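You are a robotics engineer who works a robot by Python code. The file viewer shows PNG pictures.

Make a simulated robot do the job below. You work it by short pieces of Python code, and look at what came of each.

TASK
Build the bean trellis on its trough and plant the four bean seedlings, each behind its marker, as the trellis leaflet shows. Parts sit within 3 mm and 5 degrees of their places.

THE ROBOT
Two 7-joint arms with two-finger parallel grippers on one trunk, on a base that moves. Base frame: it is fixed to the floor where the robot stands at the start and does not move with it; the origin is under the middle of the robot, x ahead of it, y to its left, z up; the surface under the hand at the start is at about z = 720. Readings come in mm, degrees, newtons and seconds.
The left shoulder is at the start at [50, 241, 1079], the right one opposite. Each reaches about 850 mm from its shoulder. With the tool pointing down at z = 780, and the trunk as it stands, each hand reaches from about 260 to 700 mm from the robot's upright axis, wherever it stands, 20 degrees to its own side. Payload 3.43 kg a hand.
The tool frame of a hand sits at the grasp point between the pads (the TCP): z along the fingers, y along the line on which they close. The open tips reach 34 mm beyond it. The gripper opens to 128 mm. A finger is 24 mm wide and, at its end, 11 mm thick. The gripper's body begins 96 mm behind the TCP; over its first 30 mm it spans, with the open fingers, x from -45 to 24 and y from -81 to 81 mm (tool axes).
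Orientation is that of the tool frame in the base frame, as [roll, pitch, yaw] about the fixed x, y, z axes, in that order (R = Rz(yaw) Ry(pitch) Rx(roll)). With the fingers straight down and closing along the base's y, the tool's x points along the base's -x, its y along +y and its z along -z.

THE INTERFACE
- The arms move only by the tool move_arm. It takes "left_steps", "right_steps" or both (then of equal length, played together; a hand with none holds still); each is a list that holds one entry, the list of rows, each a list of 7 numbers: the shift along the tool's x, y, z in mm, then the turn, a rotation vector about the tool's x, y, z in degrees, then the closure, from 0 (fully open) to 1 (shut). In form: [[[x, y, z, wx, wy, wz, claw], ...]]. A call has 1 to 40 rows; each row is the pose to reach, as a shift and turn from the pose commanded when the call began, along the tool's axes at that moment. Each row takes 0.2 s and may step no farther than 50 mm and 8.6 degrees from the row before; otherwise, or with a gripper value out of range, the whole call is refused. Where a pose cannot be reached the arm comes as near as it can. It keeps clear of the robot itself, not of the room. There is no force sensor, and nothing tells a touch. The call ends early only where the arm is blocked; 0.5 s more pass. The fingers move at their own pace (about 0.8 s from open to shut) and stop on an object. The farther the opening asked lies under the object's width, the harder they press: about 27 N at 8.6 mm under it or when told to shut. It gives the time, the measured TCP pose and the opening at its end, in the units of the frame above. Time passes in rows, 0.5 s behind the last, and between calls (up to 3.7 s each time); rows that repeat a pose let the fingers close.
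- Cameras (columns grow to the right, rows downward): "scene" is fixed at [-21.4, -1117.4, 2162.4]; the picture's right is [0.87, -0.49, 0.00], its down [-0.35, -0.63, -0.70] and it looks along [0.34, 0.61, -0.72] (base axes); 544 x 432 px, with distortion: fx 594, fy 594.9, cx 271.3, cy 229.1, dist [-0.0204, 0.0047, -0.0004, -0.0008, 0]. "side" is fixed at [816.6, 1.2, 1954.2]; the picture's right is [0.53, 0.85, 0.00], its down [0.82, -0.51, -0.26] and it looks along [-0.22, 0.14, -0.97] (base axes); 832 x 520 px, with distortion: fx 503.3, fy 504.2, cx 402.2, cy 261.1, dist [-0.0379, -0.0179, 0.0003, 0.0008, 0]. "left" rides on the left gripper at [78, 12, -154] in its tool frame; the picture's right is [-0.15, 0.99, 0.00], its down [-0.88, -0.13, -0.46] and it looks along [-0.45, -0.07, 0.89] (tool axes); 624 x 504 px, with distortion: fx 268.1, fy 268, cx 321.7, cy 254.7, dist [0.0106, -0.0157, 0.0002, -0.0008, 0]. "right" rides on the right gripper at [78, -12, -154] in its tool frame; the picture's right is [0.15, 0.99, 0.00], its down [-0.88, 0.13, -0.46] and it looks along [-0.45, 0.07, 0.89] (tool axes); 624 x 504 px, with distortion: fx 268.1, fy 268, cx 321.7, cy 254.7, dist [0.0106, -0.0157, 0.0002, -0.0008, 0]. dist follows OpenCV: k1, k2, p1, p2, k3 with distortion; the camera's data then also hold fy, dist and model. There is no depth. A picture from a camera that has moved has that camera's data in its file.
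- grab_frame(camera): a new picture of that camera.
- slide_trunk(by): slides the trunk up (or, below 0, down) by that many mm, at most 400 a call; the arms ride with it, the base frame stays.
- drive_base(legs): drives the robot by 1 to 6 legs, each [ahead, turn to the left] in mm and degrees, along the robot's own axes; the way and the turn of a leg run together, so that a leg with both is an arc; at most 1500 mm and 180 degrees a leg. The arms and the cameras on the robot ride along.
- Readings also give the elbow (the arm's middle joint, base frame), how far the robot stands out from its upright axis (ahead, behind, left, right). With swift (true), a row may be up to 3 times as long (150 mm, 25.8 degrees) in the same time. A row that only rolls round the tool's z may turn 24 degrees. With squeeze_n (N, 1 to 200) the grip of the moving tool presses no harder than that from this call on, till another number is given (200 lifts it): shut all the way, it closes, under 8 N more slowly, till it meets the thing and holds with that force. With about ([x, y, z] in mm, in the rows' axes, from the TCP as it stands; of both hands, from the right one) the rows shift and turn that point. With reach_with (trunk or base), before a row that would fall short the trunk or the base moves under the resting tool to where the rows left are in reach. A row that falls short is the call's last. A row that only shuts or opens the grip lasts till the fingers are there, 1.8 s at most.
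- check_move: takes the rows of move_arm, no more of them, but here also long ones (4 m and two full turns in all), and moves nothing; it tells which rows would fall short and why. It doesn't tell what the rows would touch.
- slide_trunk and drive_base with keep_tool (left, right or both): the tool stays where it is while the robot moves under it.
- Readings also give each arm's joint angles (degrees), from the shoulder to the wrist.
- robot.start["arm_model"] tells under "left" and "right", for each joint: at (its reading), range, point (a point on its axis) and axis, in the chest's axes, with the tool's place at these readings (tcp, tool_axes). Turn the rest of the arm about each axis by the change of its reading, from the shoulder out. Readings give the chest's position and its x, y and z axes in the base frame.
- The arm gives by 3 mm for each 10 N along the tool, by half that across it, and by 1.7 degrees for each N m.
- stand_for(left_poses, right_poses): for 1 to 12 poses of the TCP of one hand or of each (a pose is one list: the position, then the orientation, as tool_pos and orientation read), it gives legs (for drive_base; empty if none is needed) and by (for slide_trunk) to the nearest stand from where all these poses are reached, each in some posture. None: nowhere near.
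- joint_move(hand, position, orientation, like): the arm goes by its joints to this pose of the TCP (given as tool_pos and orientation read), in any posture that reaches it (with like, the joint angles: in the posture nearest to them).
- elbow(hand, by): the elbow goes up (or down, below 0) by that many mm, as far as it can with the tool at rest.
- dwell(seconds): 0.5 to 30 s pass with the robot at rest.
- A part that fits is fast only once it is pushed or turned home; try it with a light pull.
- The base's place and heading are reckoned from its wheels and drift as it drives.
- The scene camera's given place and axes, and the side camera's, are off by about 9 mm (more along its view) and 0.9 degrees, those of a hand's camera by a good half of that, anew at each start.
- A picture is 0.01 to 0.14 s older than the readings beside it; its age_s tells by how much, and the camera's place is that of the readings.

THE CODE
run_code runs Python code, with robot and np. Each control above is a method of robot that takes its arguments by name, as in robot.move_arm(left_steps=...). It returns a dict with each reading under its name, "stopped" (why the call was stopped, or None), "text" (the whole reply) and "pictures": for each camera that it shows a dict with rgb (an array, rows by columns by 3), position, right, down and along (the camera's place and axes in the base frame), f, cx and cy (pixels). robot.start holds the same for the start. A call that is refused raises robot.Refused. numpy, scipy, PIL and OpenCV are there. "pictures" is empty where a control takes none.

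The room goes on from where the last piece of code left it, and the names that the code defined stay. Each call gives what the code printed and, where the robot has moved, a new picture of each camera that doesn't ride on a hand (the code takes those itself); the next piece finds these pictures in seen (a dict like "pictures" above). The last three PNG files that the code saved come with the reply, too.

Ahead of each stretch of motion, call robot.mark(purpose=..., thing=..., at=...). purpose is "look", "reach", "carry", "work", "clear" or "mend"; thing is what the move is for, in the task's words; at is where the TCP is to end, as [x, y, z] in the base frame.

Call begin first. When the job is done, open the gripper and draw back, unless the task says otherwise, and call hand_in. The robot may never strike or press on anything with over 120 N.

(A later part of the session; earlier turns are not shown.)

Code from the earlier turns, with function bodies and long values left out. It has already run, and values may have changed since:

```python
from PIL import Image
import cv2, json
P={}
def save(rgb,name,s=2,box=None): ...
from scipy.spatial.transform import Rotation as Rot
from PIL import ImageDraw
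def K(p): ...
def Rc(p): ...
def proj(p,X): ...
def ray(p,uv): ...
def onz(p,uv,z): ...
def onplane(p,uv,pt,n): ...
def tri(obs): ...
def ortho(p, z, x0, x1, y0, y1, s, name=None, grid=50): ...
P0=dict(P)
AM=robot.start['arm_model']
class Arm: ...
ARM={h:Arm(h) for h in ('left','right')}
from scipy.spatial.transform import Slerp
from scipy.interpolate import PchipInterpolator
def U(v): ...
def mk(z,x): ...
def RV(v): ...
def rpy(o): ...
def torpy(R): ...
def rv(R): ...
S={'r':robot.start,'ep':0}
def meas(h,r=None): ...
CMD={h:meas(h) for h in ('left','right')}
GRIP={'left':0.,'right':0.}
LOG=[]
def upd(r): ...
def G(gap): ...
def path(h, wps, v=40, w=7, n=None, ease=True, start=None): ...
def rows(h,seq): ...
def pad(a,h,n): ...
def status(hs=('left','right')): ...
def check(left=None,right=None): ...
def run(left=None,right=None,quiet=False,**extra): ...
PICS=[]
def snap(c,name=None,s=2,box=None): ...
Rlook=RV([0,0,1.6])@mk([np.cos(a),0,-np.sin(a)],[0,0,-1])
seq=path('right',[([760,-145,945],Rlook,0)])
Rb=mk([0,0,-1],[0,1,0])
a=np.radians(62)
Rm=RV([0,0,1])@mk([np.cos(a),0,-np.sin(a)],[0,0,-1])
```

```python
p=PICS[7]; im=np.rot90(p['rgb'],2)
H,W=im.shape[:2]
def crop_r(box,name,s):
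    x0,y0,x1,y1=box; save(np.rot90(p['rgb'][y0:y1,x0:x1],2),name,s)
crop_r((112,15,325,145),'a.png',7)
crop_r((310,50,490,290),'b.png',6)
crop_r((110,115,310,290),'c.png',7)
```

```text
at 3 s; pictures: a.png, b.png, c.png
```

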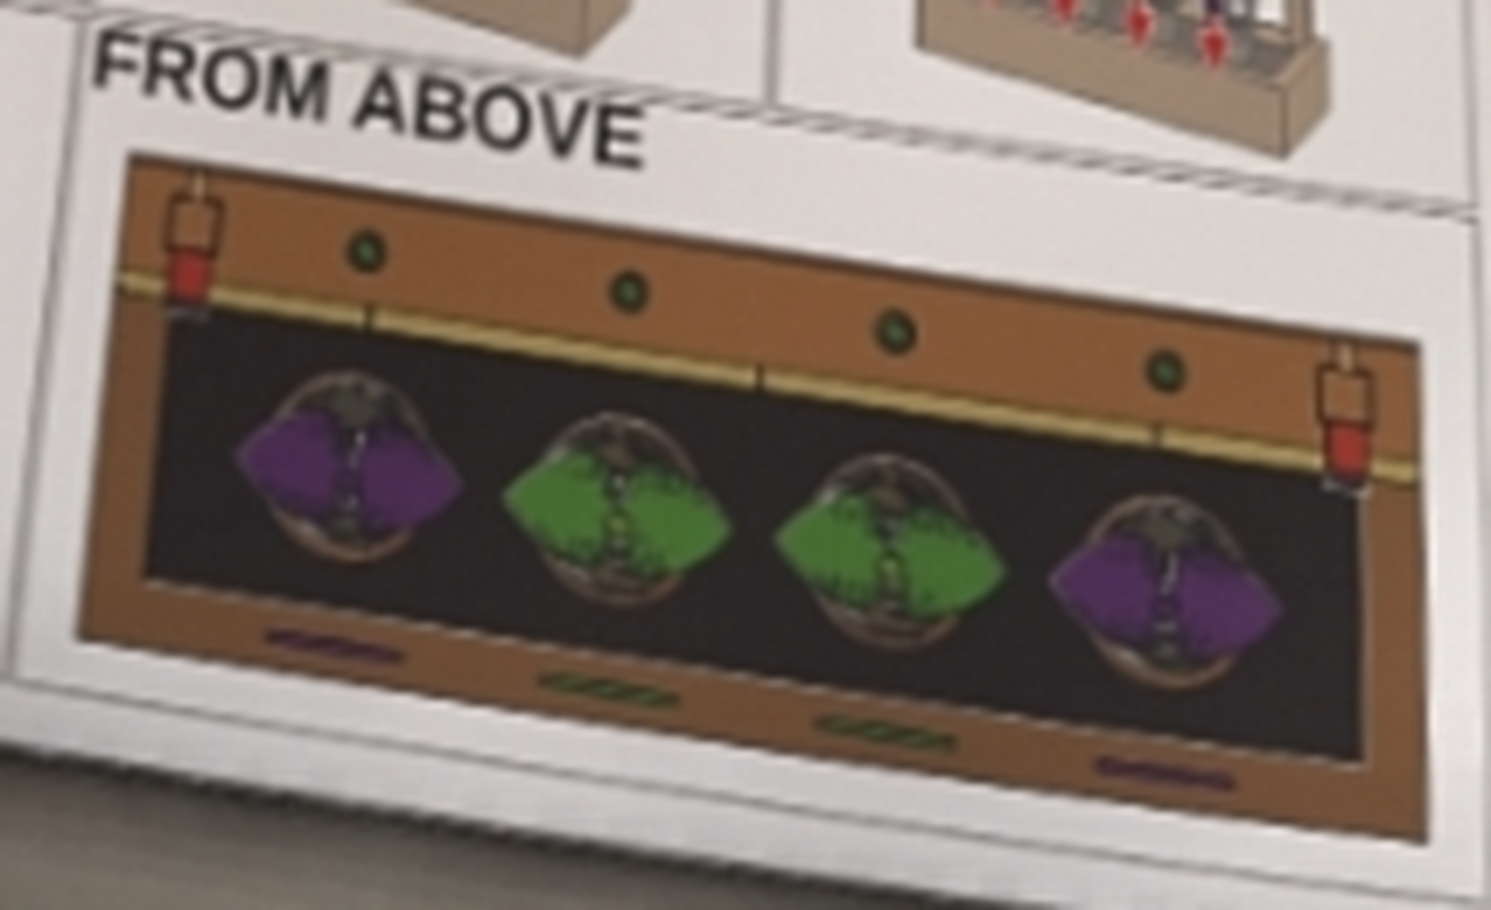

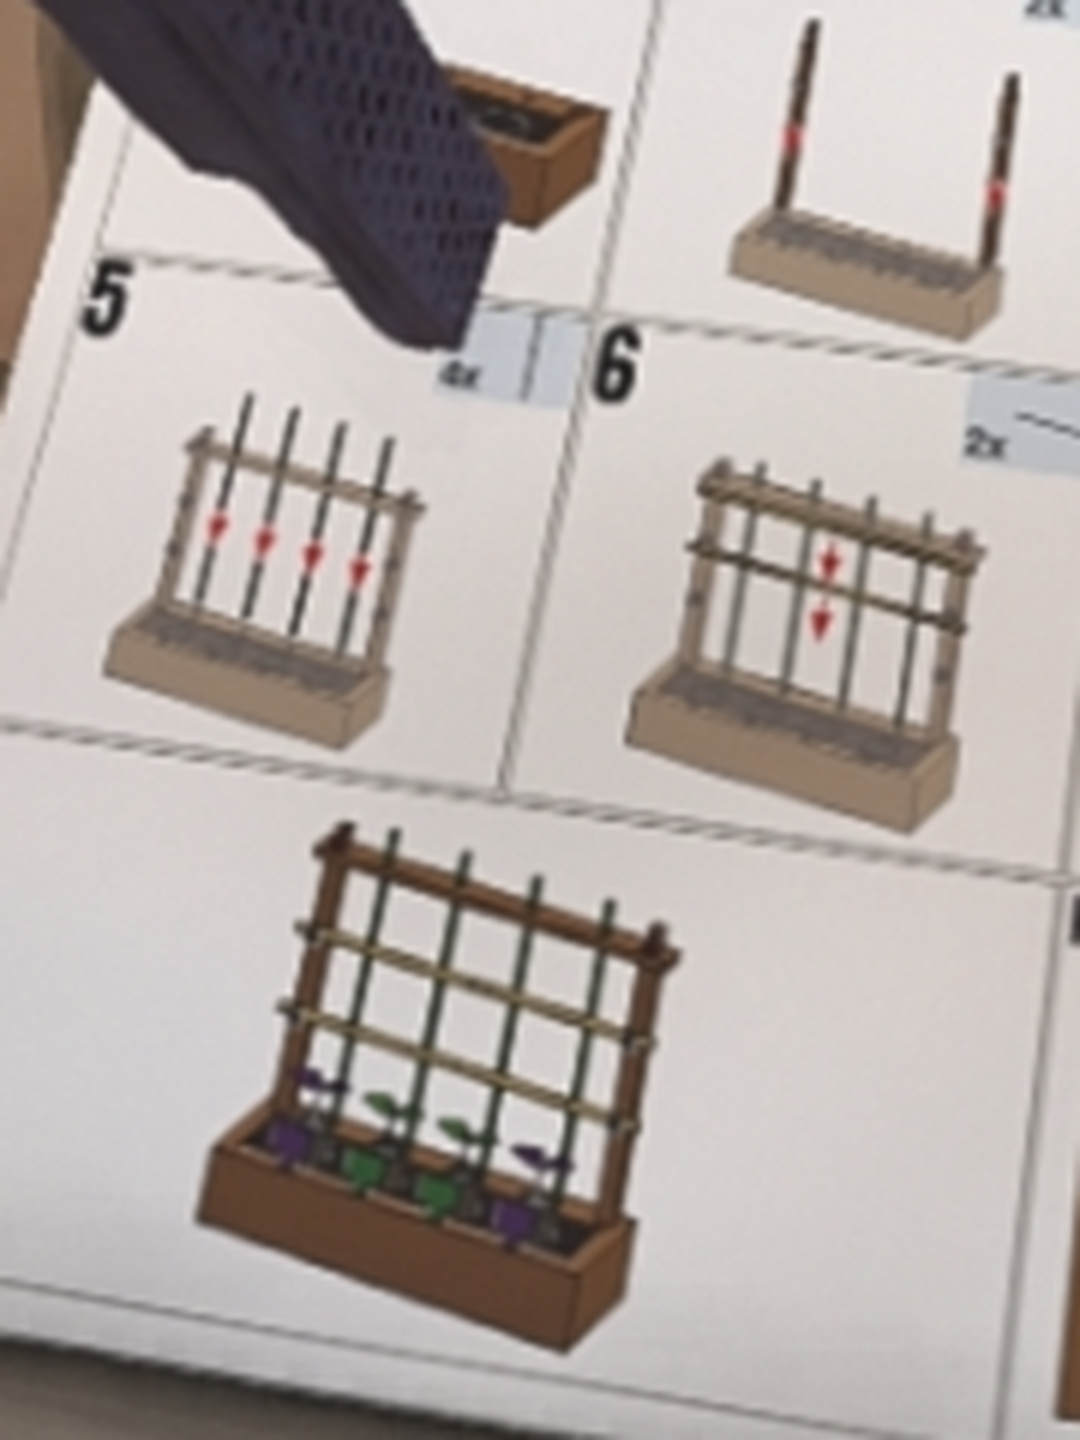

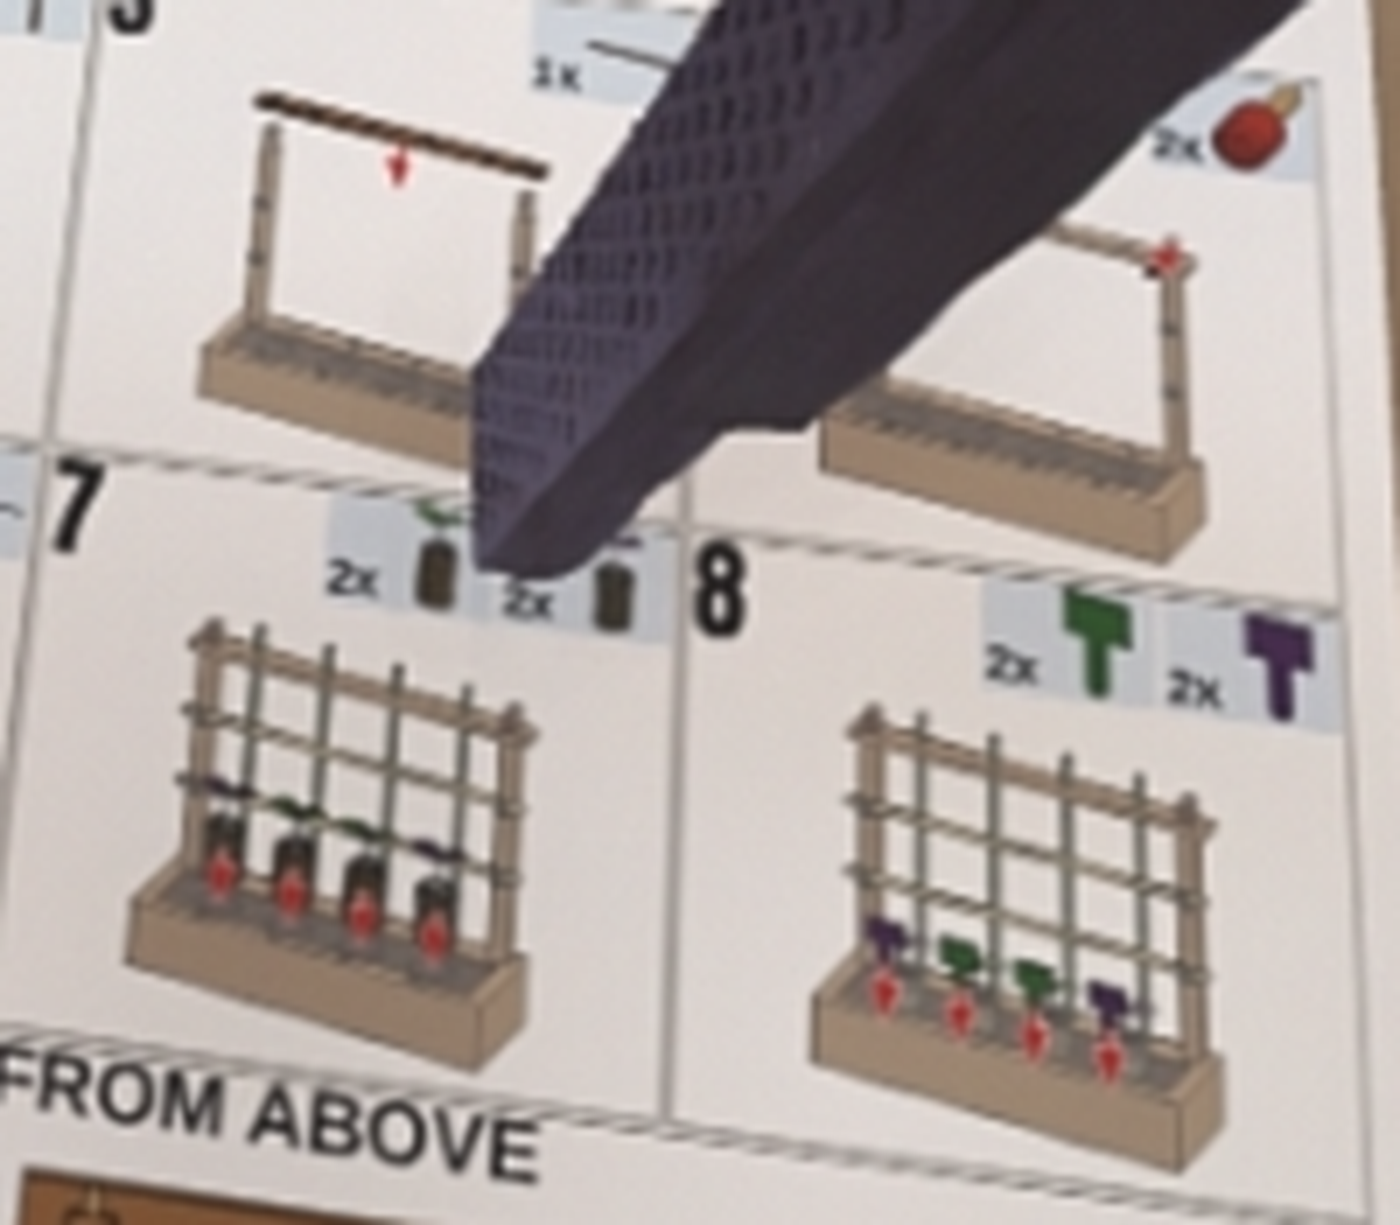

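```python
np.set_printoptions(precision=2,suppress=True,linewidth=170)
def fkw(h,st):
    p,R=ARM[h].fk(np.array(st[h+'_joint angles'])); C=np.array(st['chest axes']).T
    return np.array(st['chest position'])+C@p, C@R
for p in PICS:
    if p['cam'] in CMD:
        h=p['cam']
        for nm,(t,R) in (('meas',p['tool'][h]),('cmd',p['cmd'][h]),('fk',fkw(h,p['state']))):
            print(p['id'],h,nm,R.T@(p['position']-t),rv(R.T@Rc(p).T))
r=robot.grab_frame(camera='right'); print(r['text']); print({k:v for k,v in r['pictures']['right'].items() if k!='rgb'})
print(np.abs(r['pictures']['right']['rgb'].astype(float)-PICS[7]['rgb']).mean())
for l in LOG: print(l['text'])
```

```text
2 left meas [  75.9   12.3 -152.6] [-20.05 -23.28  96.31]
2 left cmd [  75.9   12.3 -152.6] [-20.05 -23.28  96.31]
2 left fk [  75.77   11.68 -152.94] [-20.08 -23.28  96.24]
3 right meas [  77.3  -10.7 -152.4] [-22.36 -19.16  79.93]
3 right cmd [  77.3  -10.7 -152.4] [-22.36 -19.16  79.93]
3 right fk [  78.08  -11.76 -151.74] [-22.35 -19.16  79.9 ]
4 right meas [  77.79  -11.88 -153.23] [-22.38 -19.35  79.96]
4 right cmd [  76.76  -11.76 -153.05] [-22.39 -19.2   79.99]
4 right fk [  77.66  -12.22 -154.65] [-22.43 -19.34  80.01]
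7 right meas [  77.71  -12.45 -155.13] [-22.12 -19.3   80.  ]
7 right cmd [  75.41  -11.62 -154.04] [-22.22 -18.93  80.1 ]
7 right fk [  77.49  -12.11 -154.66] [-22.27 -19.15  79.9 ]
taken
{'position': array([ 596.3, -161.2,  994.9]), 'right': array([-0.13,  0.99, -0.1 ]), 'down': array([0.27, 0.14, 0.95]), 'along': array([ 0.95,  0.1 , -0.28]), 'f': 268.1, 'cx': 321.7, 'cy': 254.7, 'fy': 268.0, 'dist': array([ 0.01, -0.02,  0.  , -0.  ,  0.  ]), 'model': 'radial', 'age_s': 0.052}
8.009563449667617
clock: 1.8
left_tool_pos: [341.1, 405.5, 1021.9]
left_orientation: [-180.0, 0.0, 180.0]
left_finger_gap: 127.7
left_joint angles: [2.4, 116.4, 14.3, 111.0, 120.7, -94.8, 25.1]
left_elbow: [62.9, 513.7, 1222.2]
right_tool_pos: [600.8, -89.6, 995.1]
right_orientation: [179.9, 27.9, -179.0]
right_finger_gap: 128.0
right_joint angles: [105.1, 23.0, -89.2, 83.7, -101.0, 84.1, -119.8]
right_elbow: [332.3, -344.8, 1159.7]
right joints allow a turn about the tool's z of: [310.0, -50.0]
trunk travel left (down, up): [-250.0, 151.0]
robot x, y, heading: [1.3, -0.5, -0.0]
stands out: [629.0, 280.0, 588.0, 405.0]
chest position: [0.5, 0.6, 1079.0]
chest axes: [[1.0, 0.0, 0.0], [0.0, 1.0, -0.0001], [0.0, 0.0001, 1.0]]
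clock: 3.5
left_tool_pos: [341.1, 405.4, 1021.9]
left_orientation: [-180.0, 0.0, 180.0]
left_finger_gap: 127.7
left_joint angles: [2.4, 116.4, 14.3, 111.0, 120.7, -94.8, 25.1]
left_elbow: [62.9, 513.7, 1222.2]
right_tool_pos: [762.1, -143.3, 945.4]
right_orientation: [179.7, 46.8, -178.4]
right_finger_gap: 128.0
right_joint angles: [94.8, 20.0, -93.6, 60.3, -118.4, 55.6, -130.9]
right_elbow: [345.7, -325.9, 1103.1]
right joints allow a turn about the tool's z of: [330.0, -40.0]
trunk travel left (down, up): [-250.0, 151.0]
robot x, y, heading: [1.3, -0.5, -0.0]
stands out: [796.0, 280.0, 588.0, 393.0]
chest position: [0.5, 0.5, 1079.0]
chest axes: [[1.0, 0.0, 0.0], [0.0, 1.0, 0.0], [0.0, 0.0, 1.0]]
at 3 s; pictures: none, as the robot has not moved
```

```python
def nomcam(h):
    s=1 if h=='right' else -1
    return np.array([78,-12.*s,-154]),None
HE={}
def toolcam(h,t,Rcam,rgb=None):
    # camera in tool frame; Rcam rows: right,down,along in tool axes
    p={k:P0[h][k] for k in ('f','fy','cx','cy','dist')}
    p.update(position=np.array(t,float),right=Rcam[0],down=Rcam[1],along=Rcam[2],rgb=rgb); return p
HE['right']=(np.array([77.7,-12,-154.]),RV([-22.3,-19.25,79.96]).T)
HE['left']=(np.array([77.7,12,-154.]),RV([-20.05,-23.28,96.3]).T)
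def view(p,box,s,name=None,pts=(),segs=(),gain=1.0,ticks=10,labels=None,gamma=1.0):
    x0,y0,x1,y1=[int(round(b)) for b in box]
    a=np.asarray(p['rgb']).astype(np.float32)
    M=np.array([[1/s,0,x0+0.5/s-0.5],[0,1/s,y0+0.5/s-0.5]])
    b=cv2.warpAffine(a,M,(int((x1-x0)*s),int((y1-y0)*s)),flags=cv2.INTER_CUBIC|cv2.WARP_INVERSE_MAP)
    b=255*np.clip(b*gain/255,0,1)**gamma
    im=Image.fromarray(b.astype(np.uint8)); d=ImageDraw.Draw(im,'RGBA')
    f=lambda uv:((uv[0]-x0+0.5)*s-0.5,(uv[1]-y0+0.5)*s-0.5)
    if ticks:
        for x in range(int(np.ceil(x0/ticks)*ticks),x1,ticks):
            X=f((x,0))[0]; d.line([(X,0),(X,8)],fill=(255,255,0,255)); d.text((X+2,8),str(x),fill=(255,255,0,255))
        for y in range(int(np.ceil(y0/ticks)*ticks),y1,ticks):
            Y=f((0,y))[1]; d.line([(0,Y),(8,Y)],fill=(255,255,0,255)); d.text((10,Y-5),str(y),fill=(255,255,0,255))
    for sg in segs:
        col=(0,255,255,170)
        if isinstance(sg,dict): col=sg['c']; sg=sg['s']
        sg=np.asarray(sg,float)
        for i in range(len(sg)-1):
            uv=proj(p,np.linspace(sg[i],sg[i+1],8))
            if (uv>-5000).all(): d.line([f(q) for q in uv],fill=col)
    for i,X in enumerate(pts):
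        uv=proj(p,X) if len(X)==3 else X
        u,v=f(uv); d.line([(u-5,v),(u+5,v)],fill=(0,255,0,255)); d.line([(u,v-5),(u,v+5)],fill=(0,255,0,255))
        if labels: d.text((u+5,v+3),str(labels[i]),fill=(0,255,0,255))
    if name: im.save(name)
    return im
def mosaic(ims,name,cols=2):
    w=max(i.width for i in ims); h=max(i.height for i in ims); n=len(ims); rws=(n+cols-1)//cols
    M=Image.new('RGB',((w+4)*cols,(h+4)*rws))
    for k,i in enumerate(ims): M.paste(i,((k%cols)*(w+4),(k//cols)*(h+4)))
    M.save(name)
def avg(c,n=6):
    return np.mean([robot.grab_frame(camera=c)['pictures'][c]['rgb'].astype(np.float32) for _ in range(n)],0)
def fsegs(g):
    return [[(12,s*g/2,-90),(12,s*g/2,34),(-12,s*g/2,34),(-12,s*g/2,-90)] for s in (1,-1)]+[[(12,s*g/2,34),(12,s*(g/2+11),34)] for s in (1,-1)]
la=avg('left'); ra=avg('right'); PICS[2]['rgb']=la; PICS[7]['rgb']=ra
ims=[]
pr=toolcam('right',*HE['right'],ra); pl=toolcam('left',*HE['left'],la)
view(pr,(90,180,560,370),3.4,'a.png',segs=fsegs(128),gamma=0.6,ticks=20)
view(pl,(90,180,560,370),3.4,'b.png',segs=fsegs(128),gamma=0.6,ticks=20)
mosaic([view(pr,(205,195,265,255),12,segs=fsegs(128),gamma=0.6),view(pr,(390,220,450,280),12,segs=fsegs(128),gamma=0.6),view(pl,(195,215,255,275),12,segs=fsegs(128),gamma=0.6),view(pl,(390,190,450,250),12,segs=fsegs(128),gamma=0.6)],'c.png')
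```

```text
at 3 s; pictures: a.png, b.png, c.png
```

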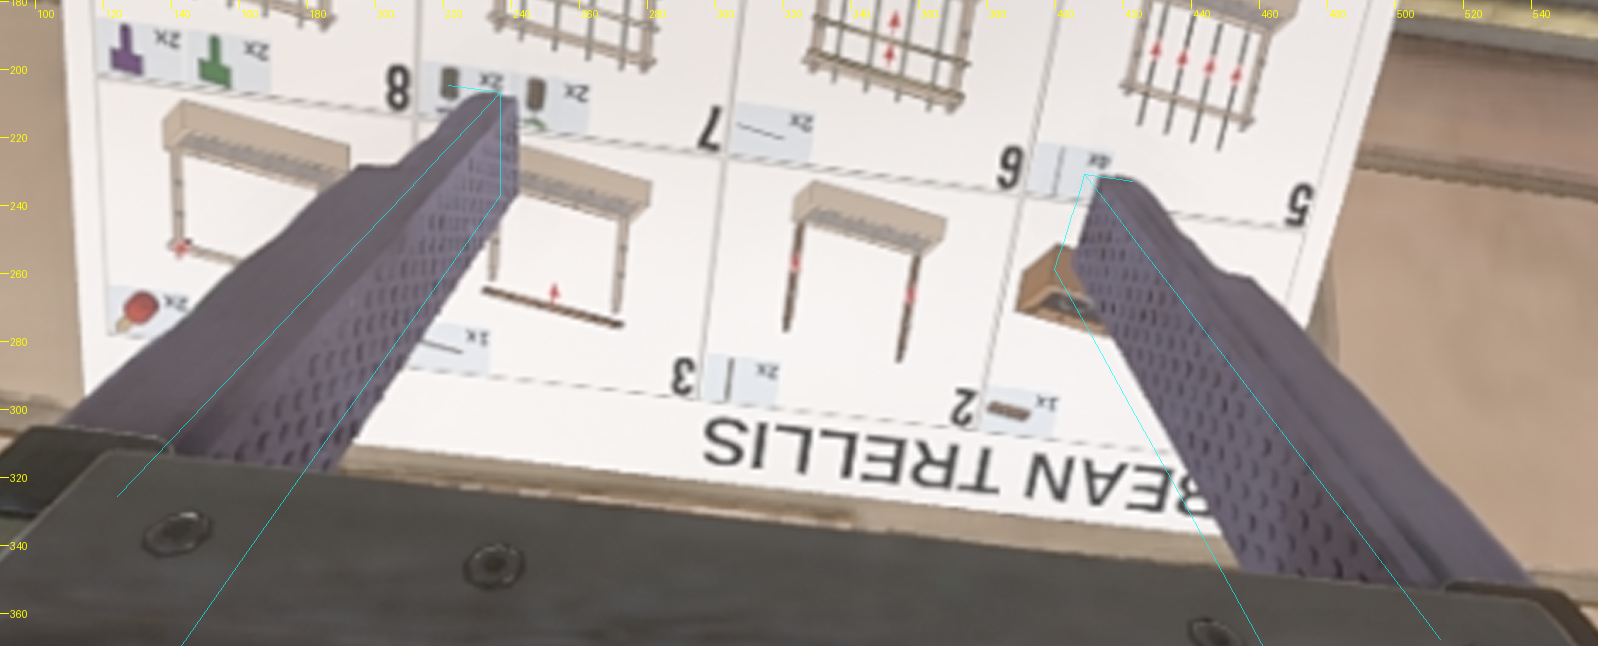

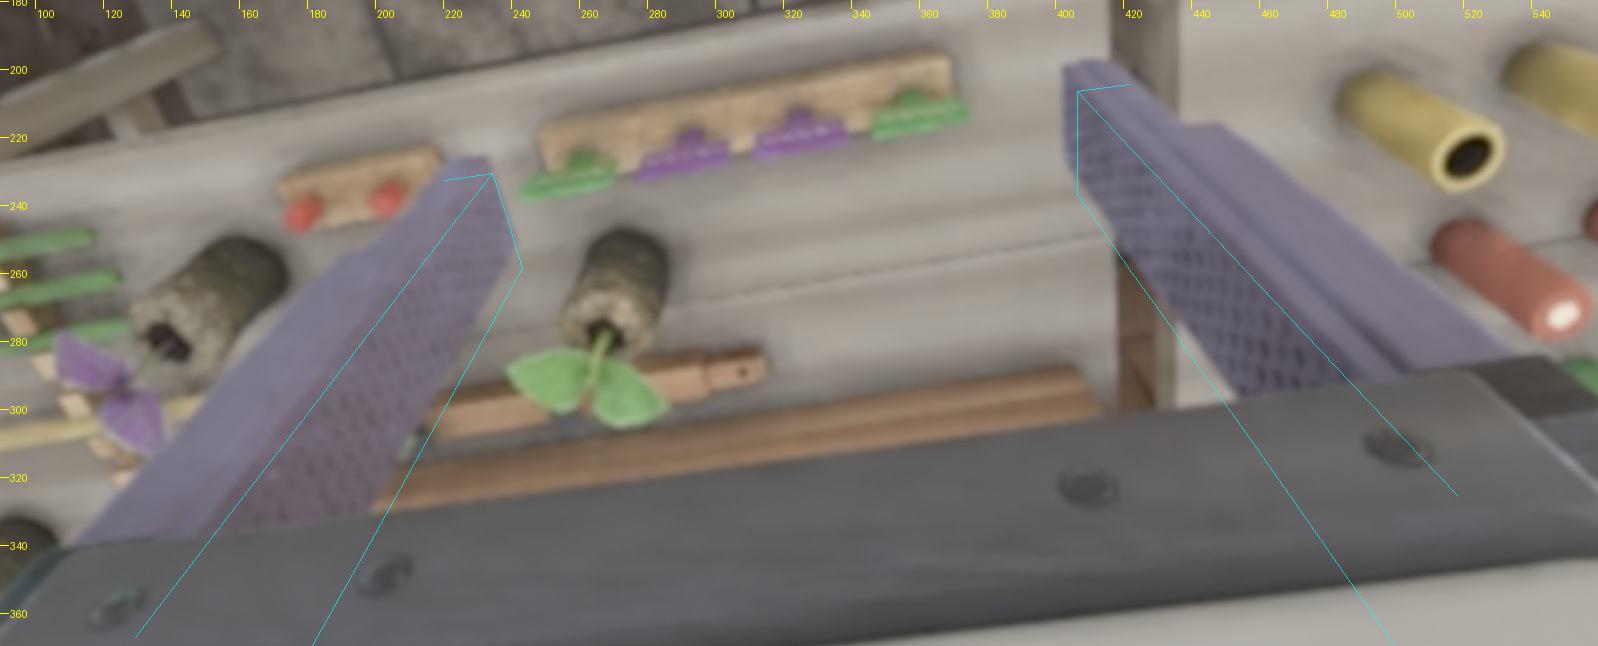

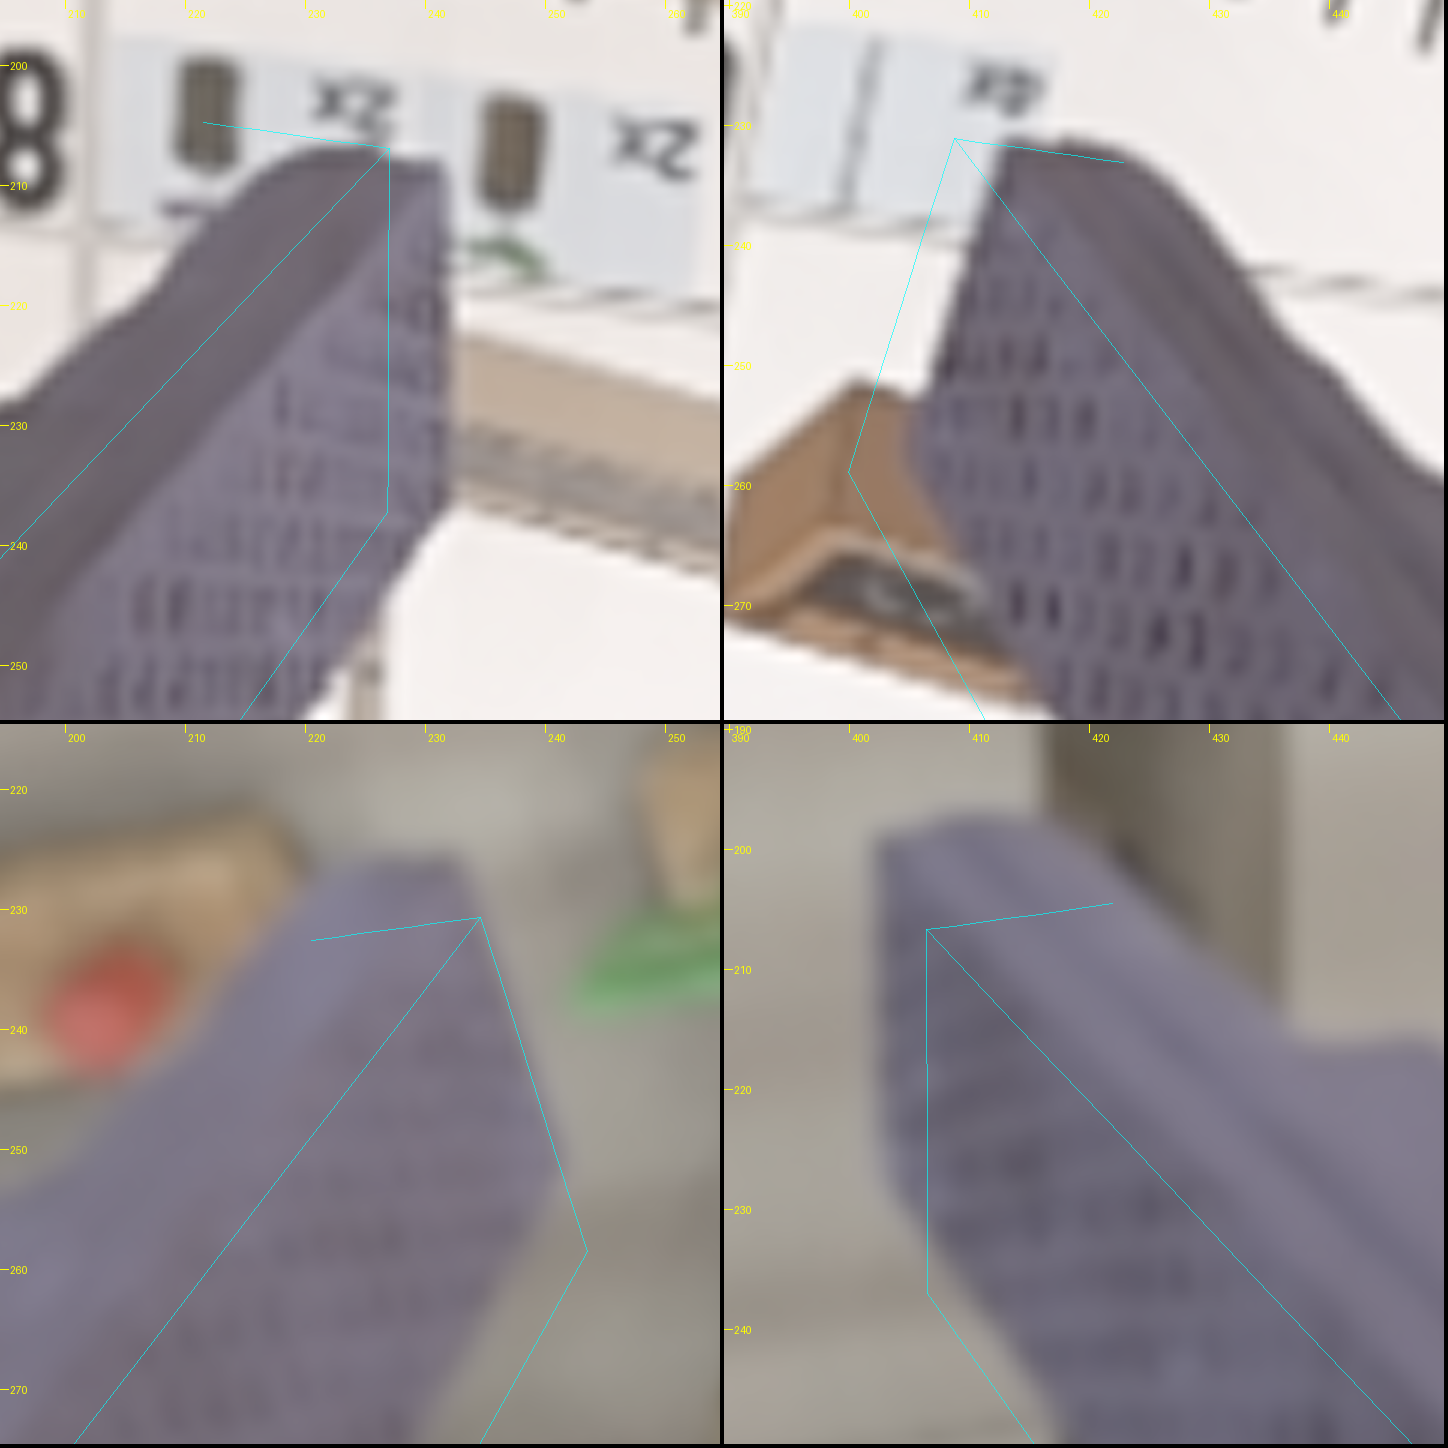

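```python
PICS[8]['rgb']=avg('side'); PICS[9]['rgb']=avg('scene')
for p in PICS: print(p['id'],p['cam'])
ims=[ortho(PICS[i],0,-500,900,-500,1000,0.5,grid=100) for i in (8,9,2,3)]
mosaic(ims,'a.png')
view(PICS[8],(340,120,640,440),4.5,'b.png',ticks=20)
view(PICS[9],(130,110,450,400),4.5,'c.png',ticks=20,gamma=0.8)
```

```text
0 scene
1 side
2 left
3 right
4 right
5 side
6 scene
7 right
8 side
9 scene
at 3 s; pictures: a.png, b.png, c.png
```

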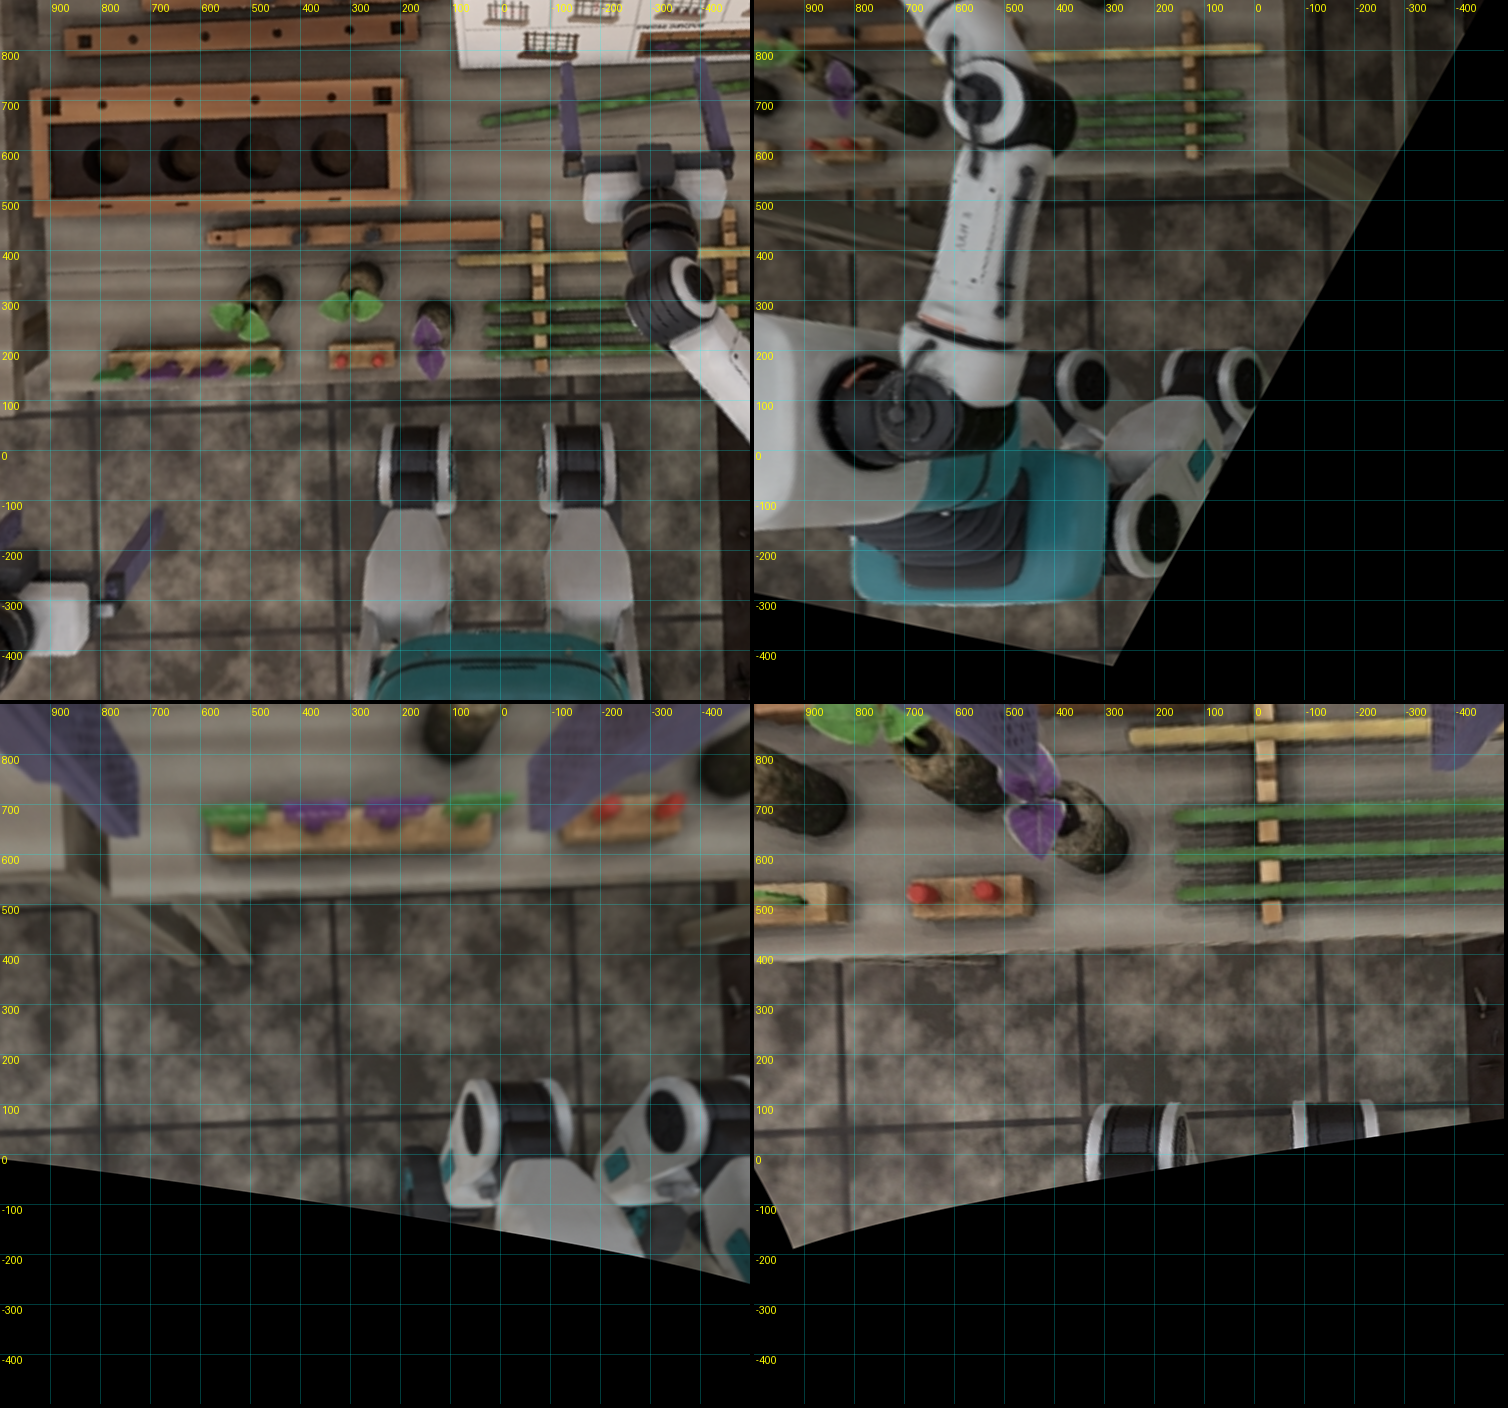

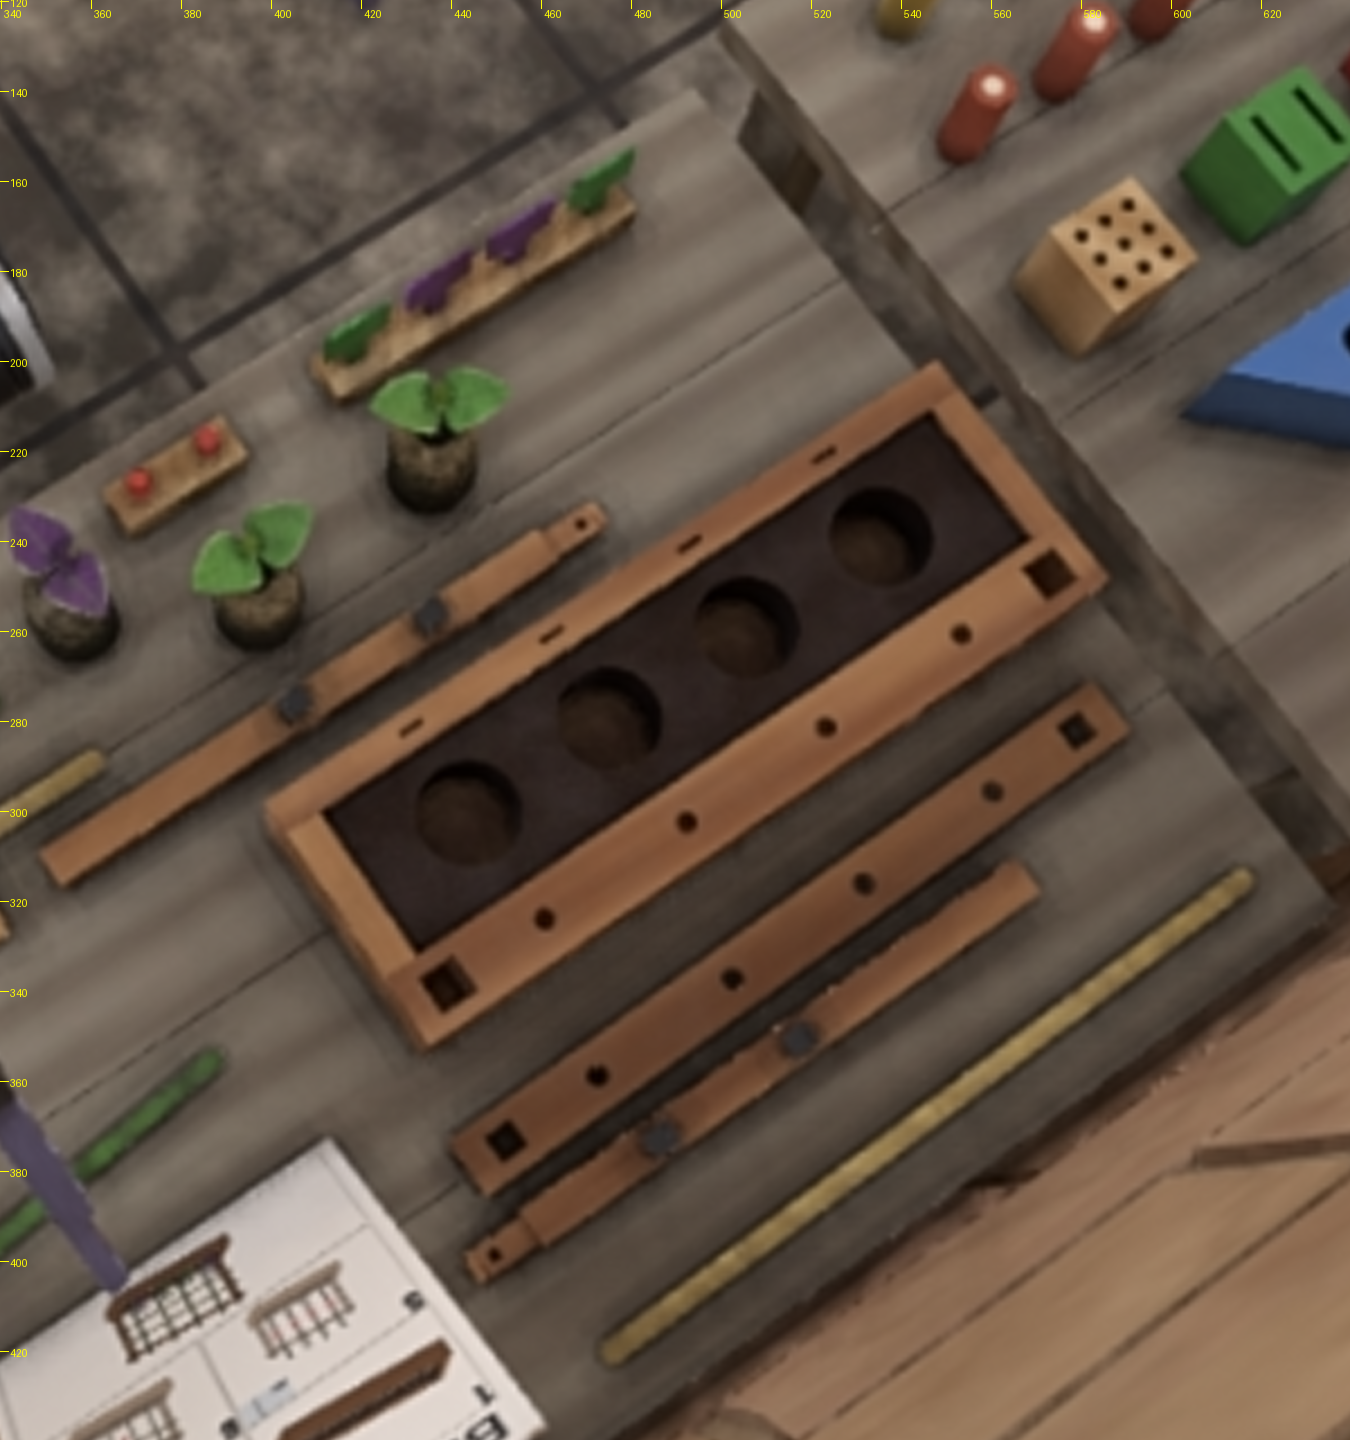

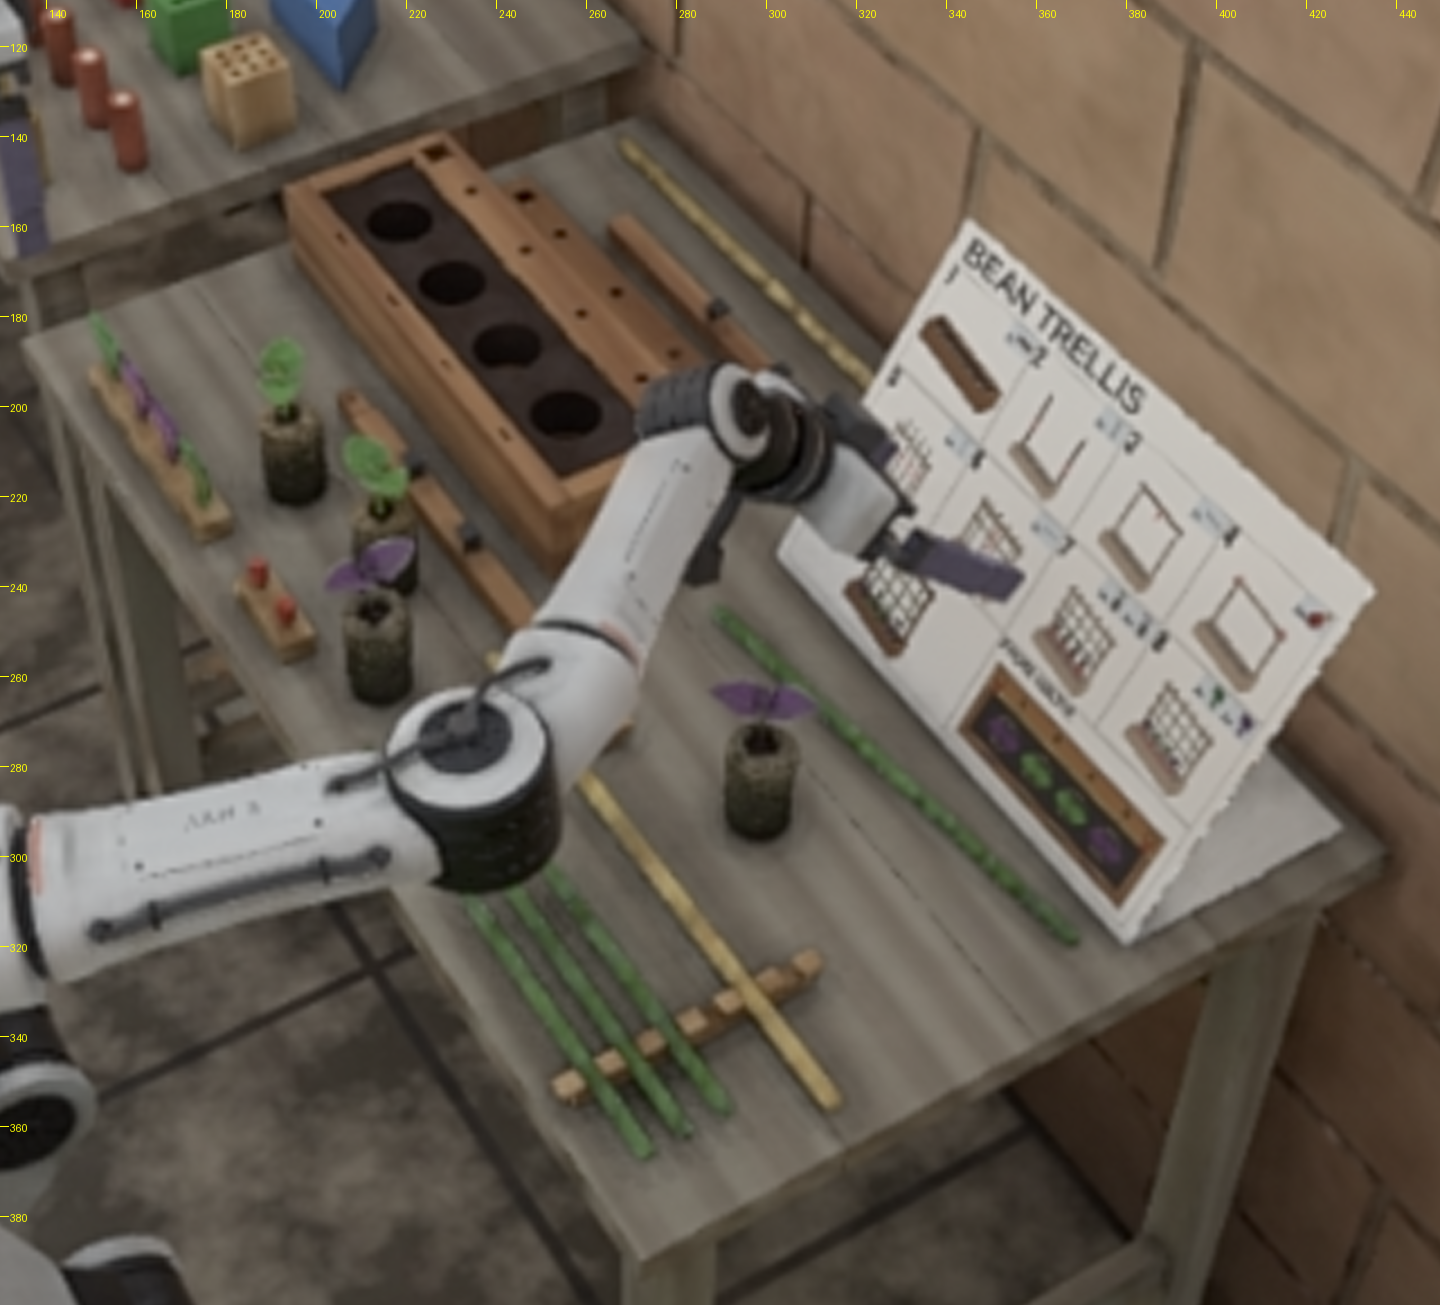

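```python
view(PICS[4],(380,30,624,300),6,'a.png',ticks=20,gamma=0.8)
view(PICS[3],(330,0,624,400),3.6,'b.png',ticks=20,gamma=0.8)
mosaic([view(PICS[7],(x-14,y-12,x+14,y+12),12,gamma=0.5,ticks=5) for x,y in [(141,336),(235,345),(448,368),(529,375)]]+[view(PICS[2],(x-14,y-12,x+14,y+12),12,gamma=0.5,ticks=5) for x,y in [(123,359),(202,349),(409,323),(501,311)]]+[view(PICS[7],(x-14,y-12,x+14,y+12),12,gamma=0.7,ticks=5) for x,y in [(103,7),(530,75),(556,130),(386,456)]],'c.png',4)
```

```text
at 3 s; pictures: a.png, b.png, c.png
```

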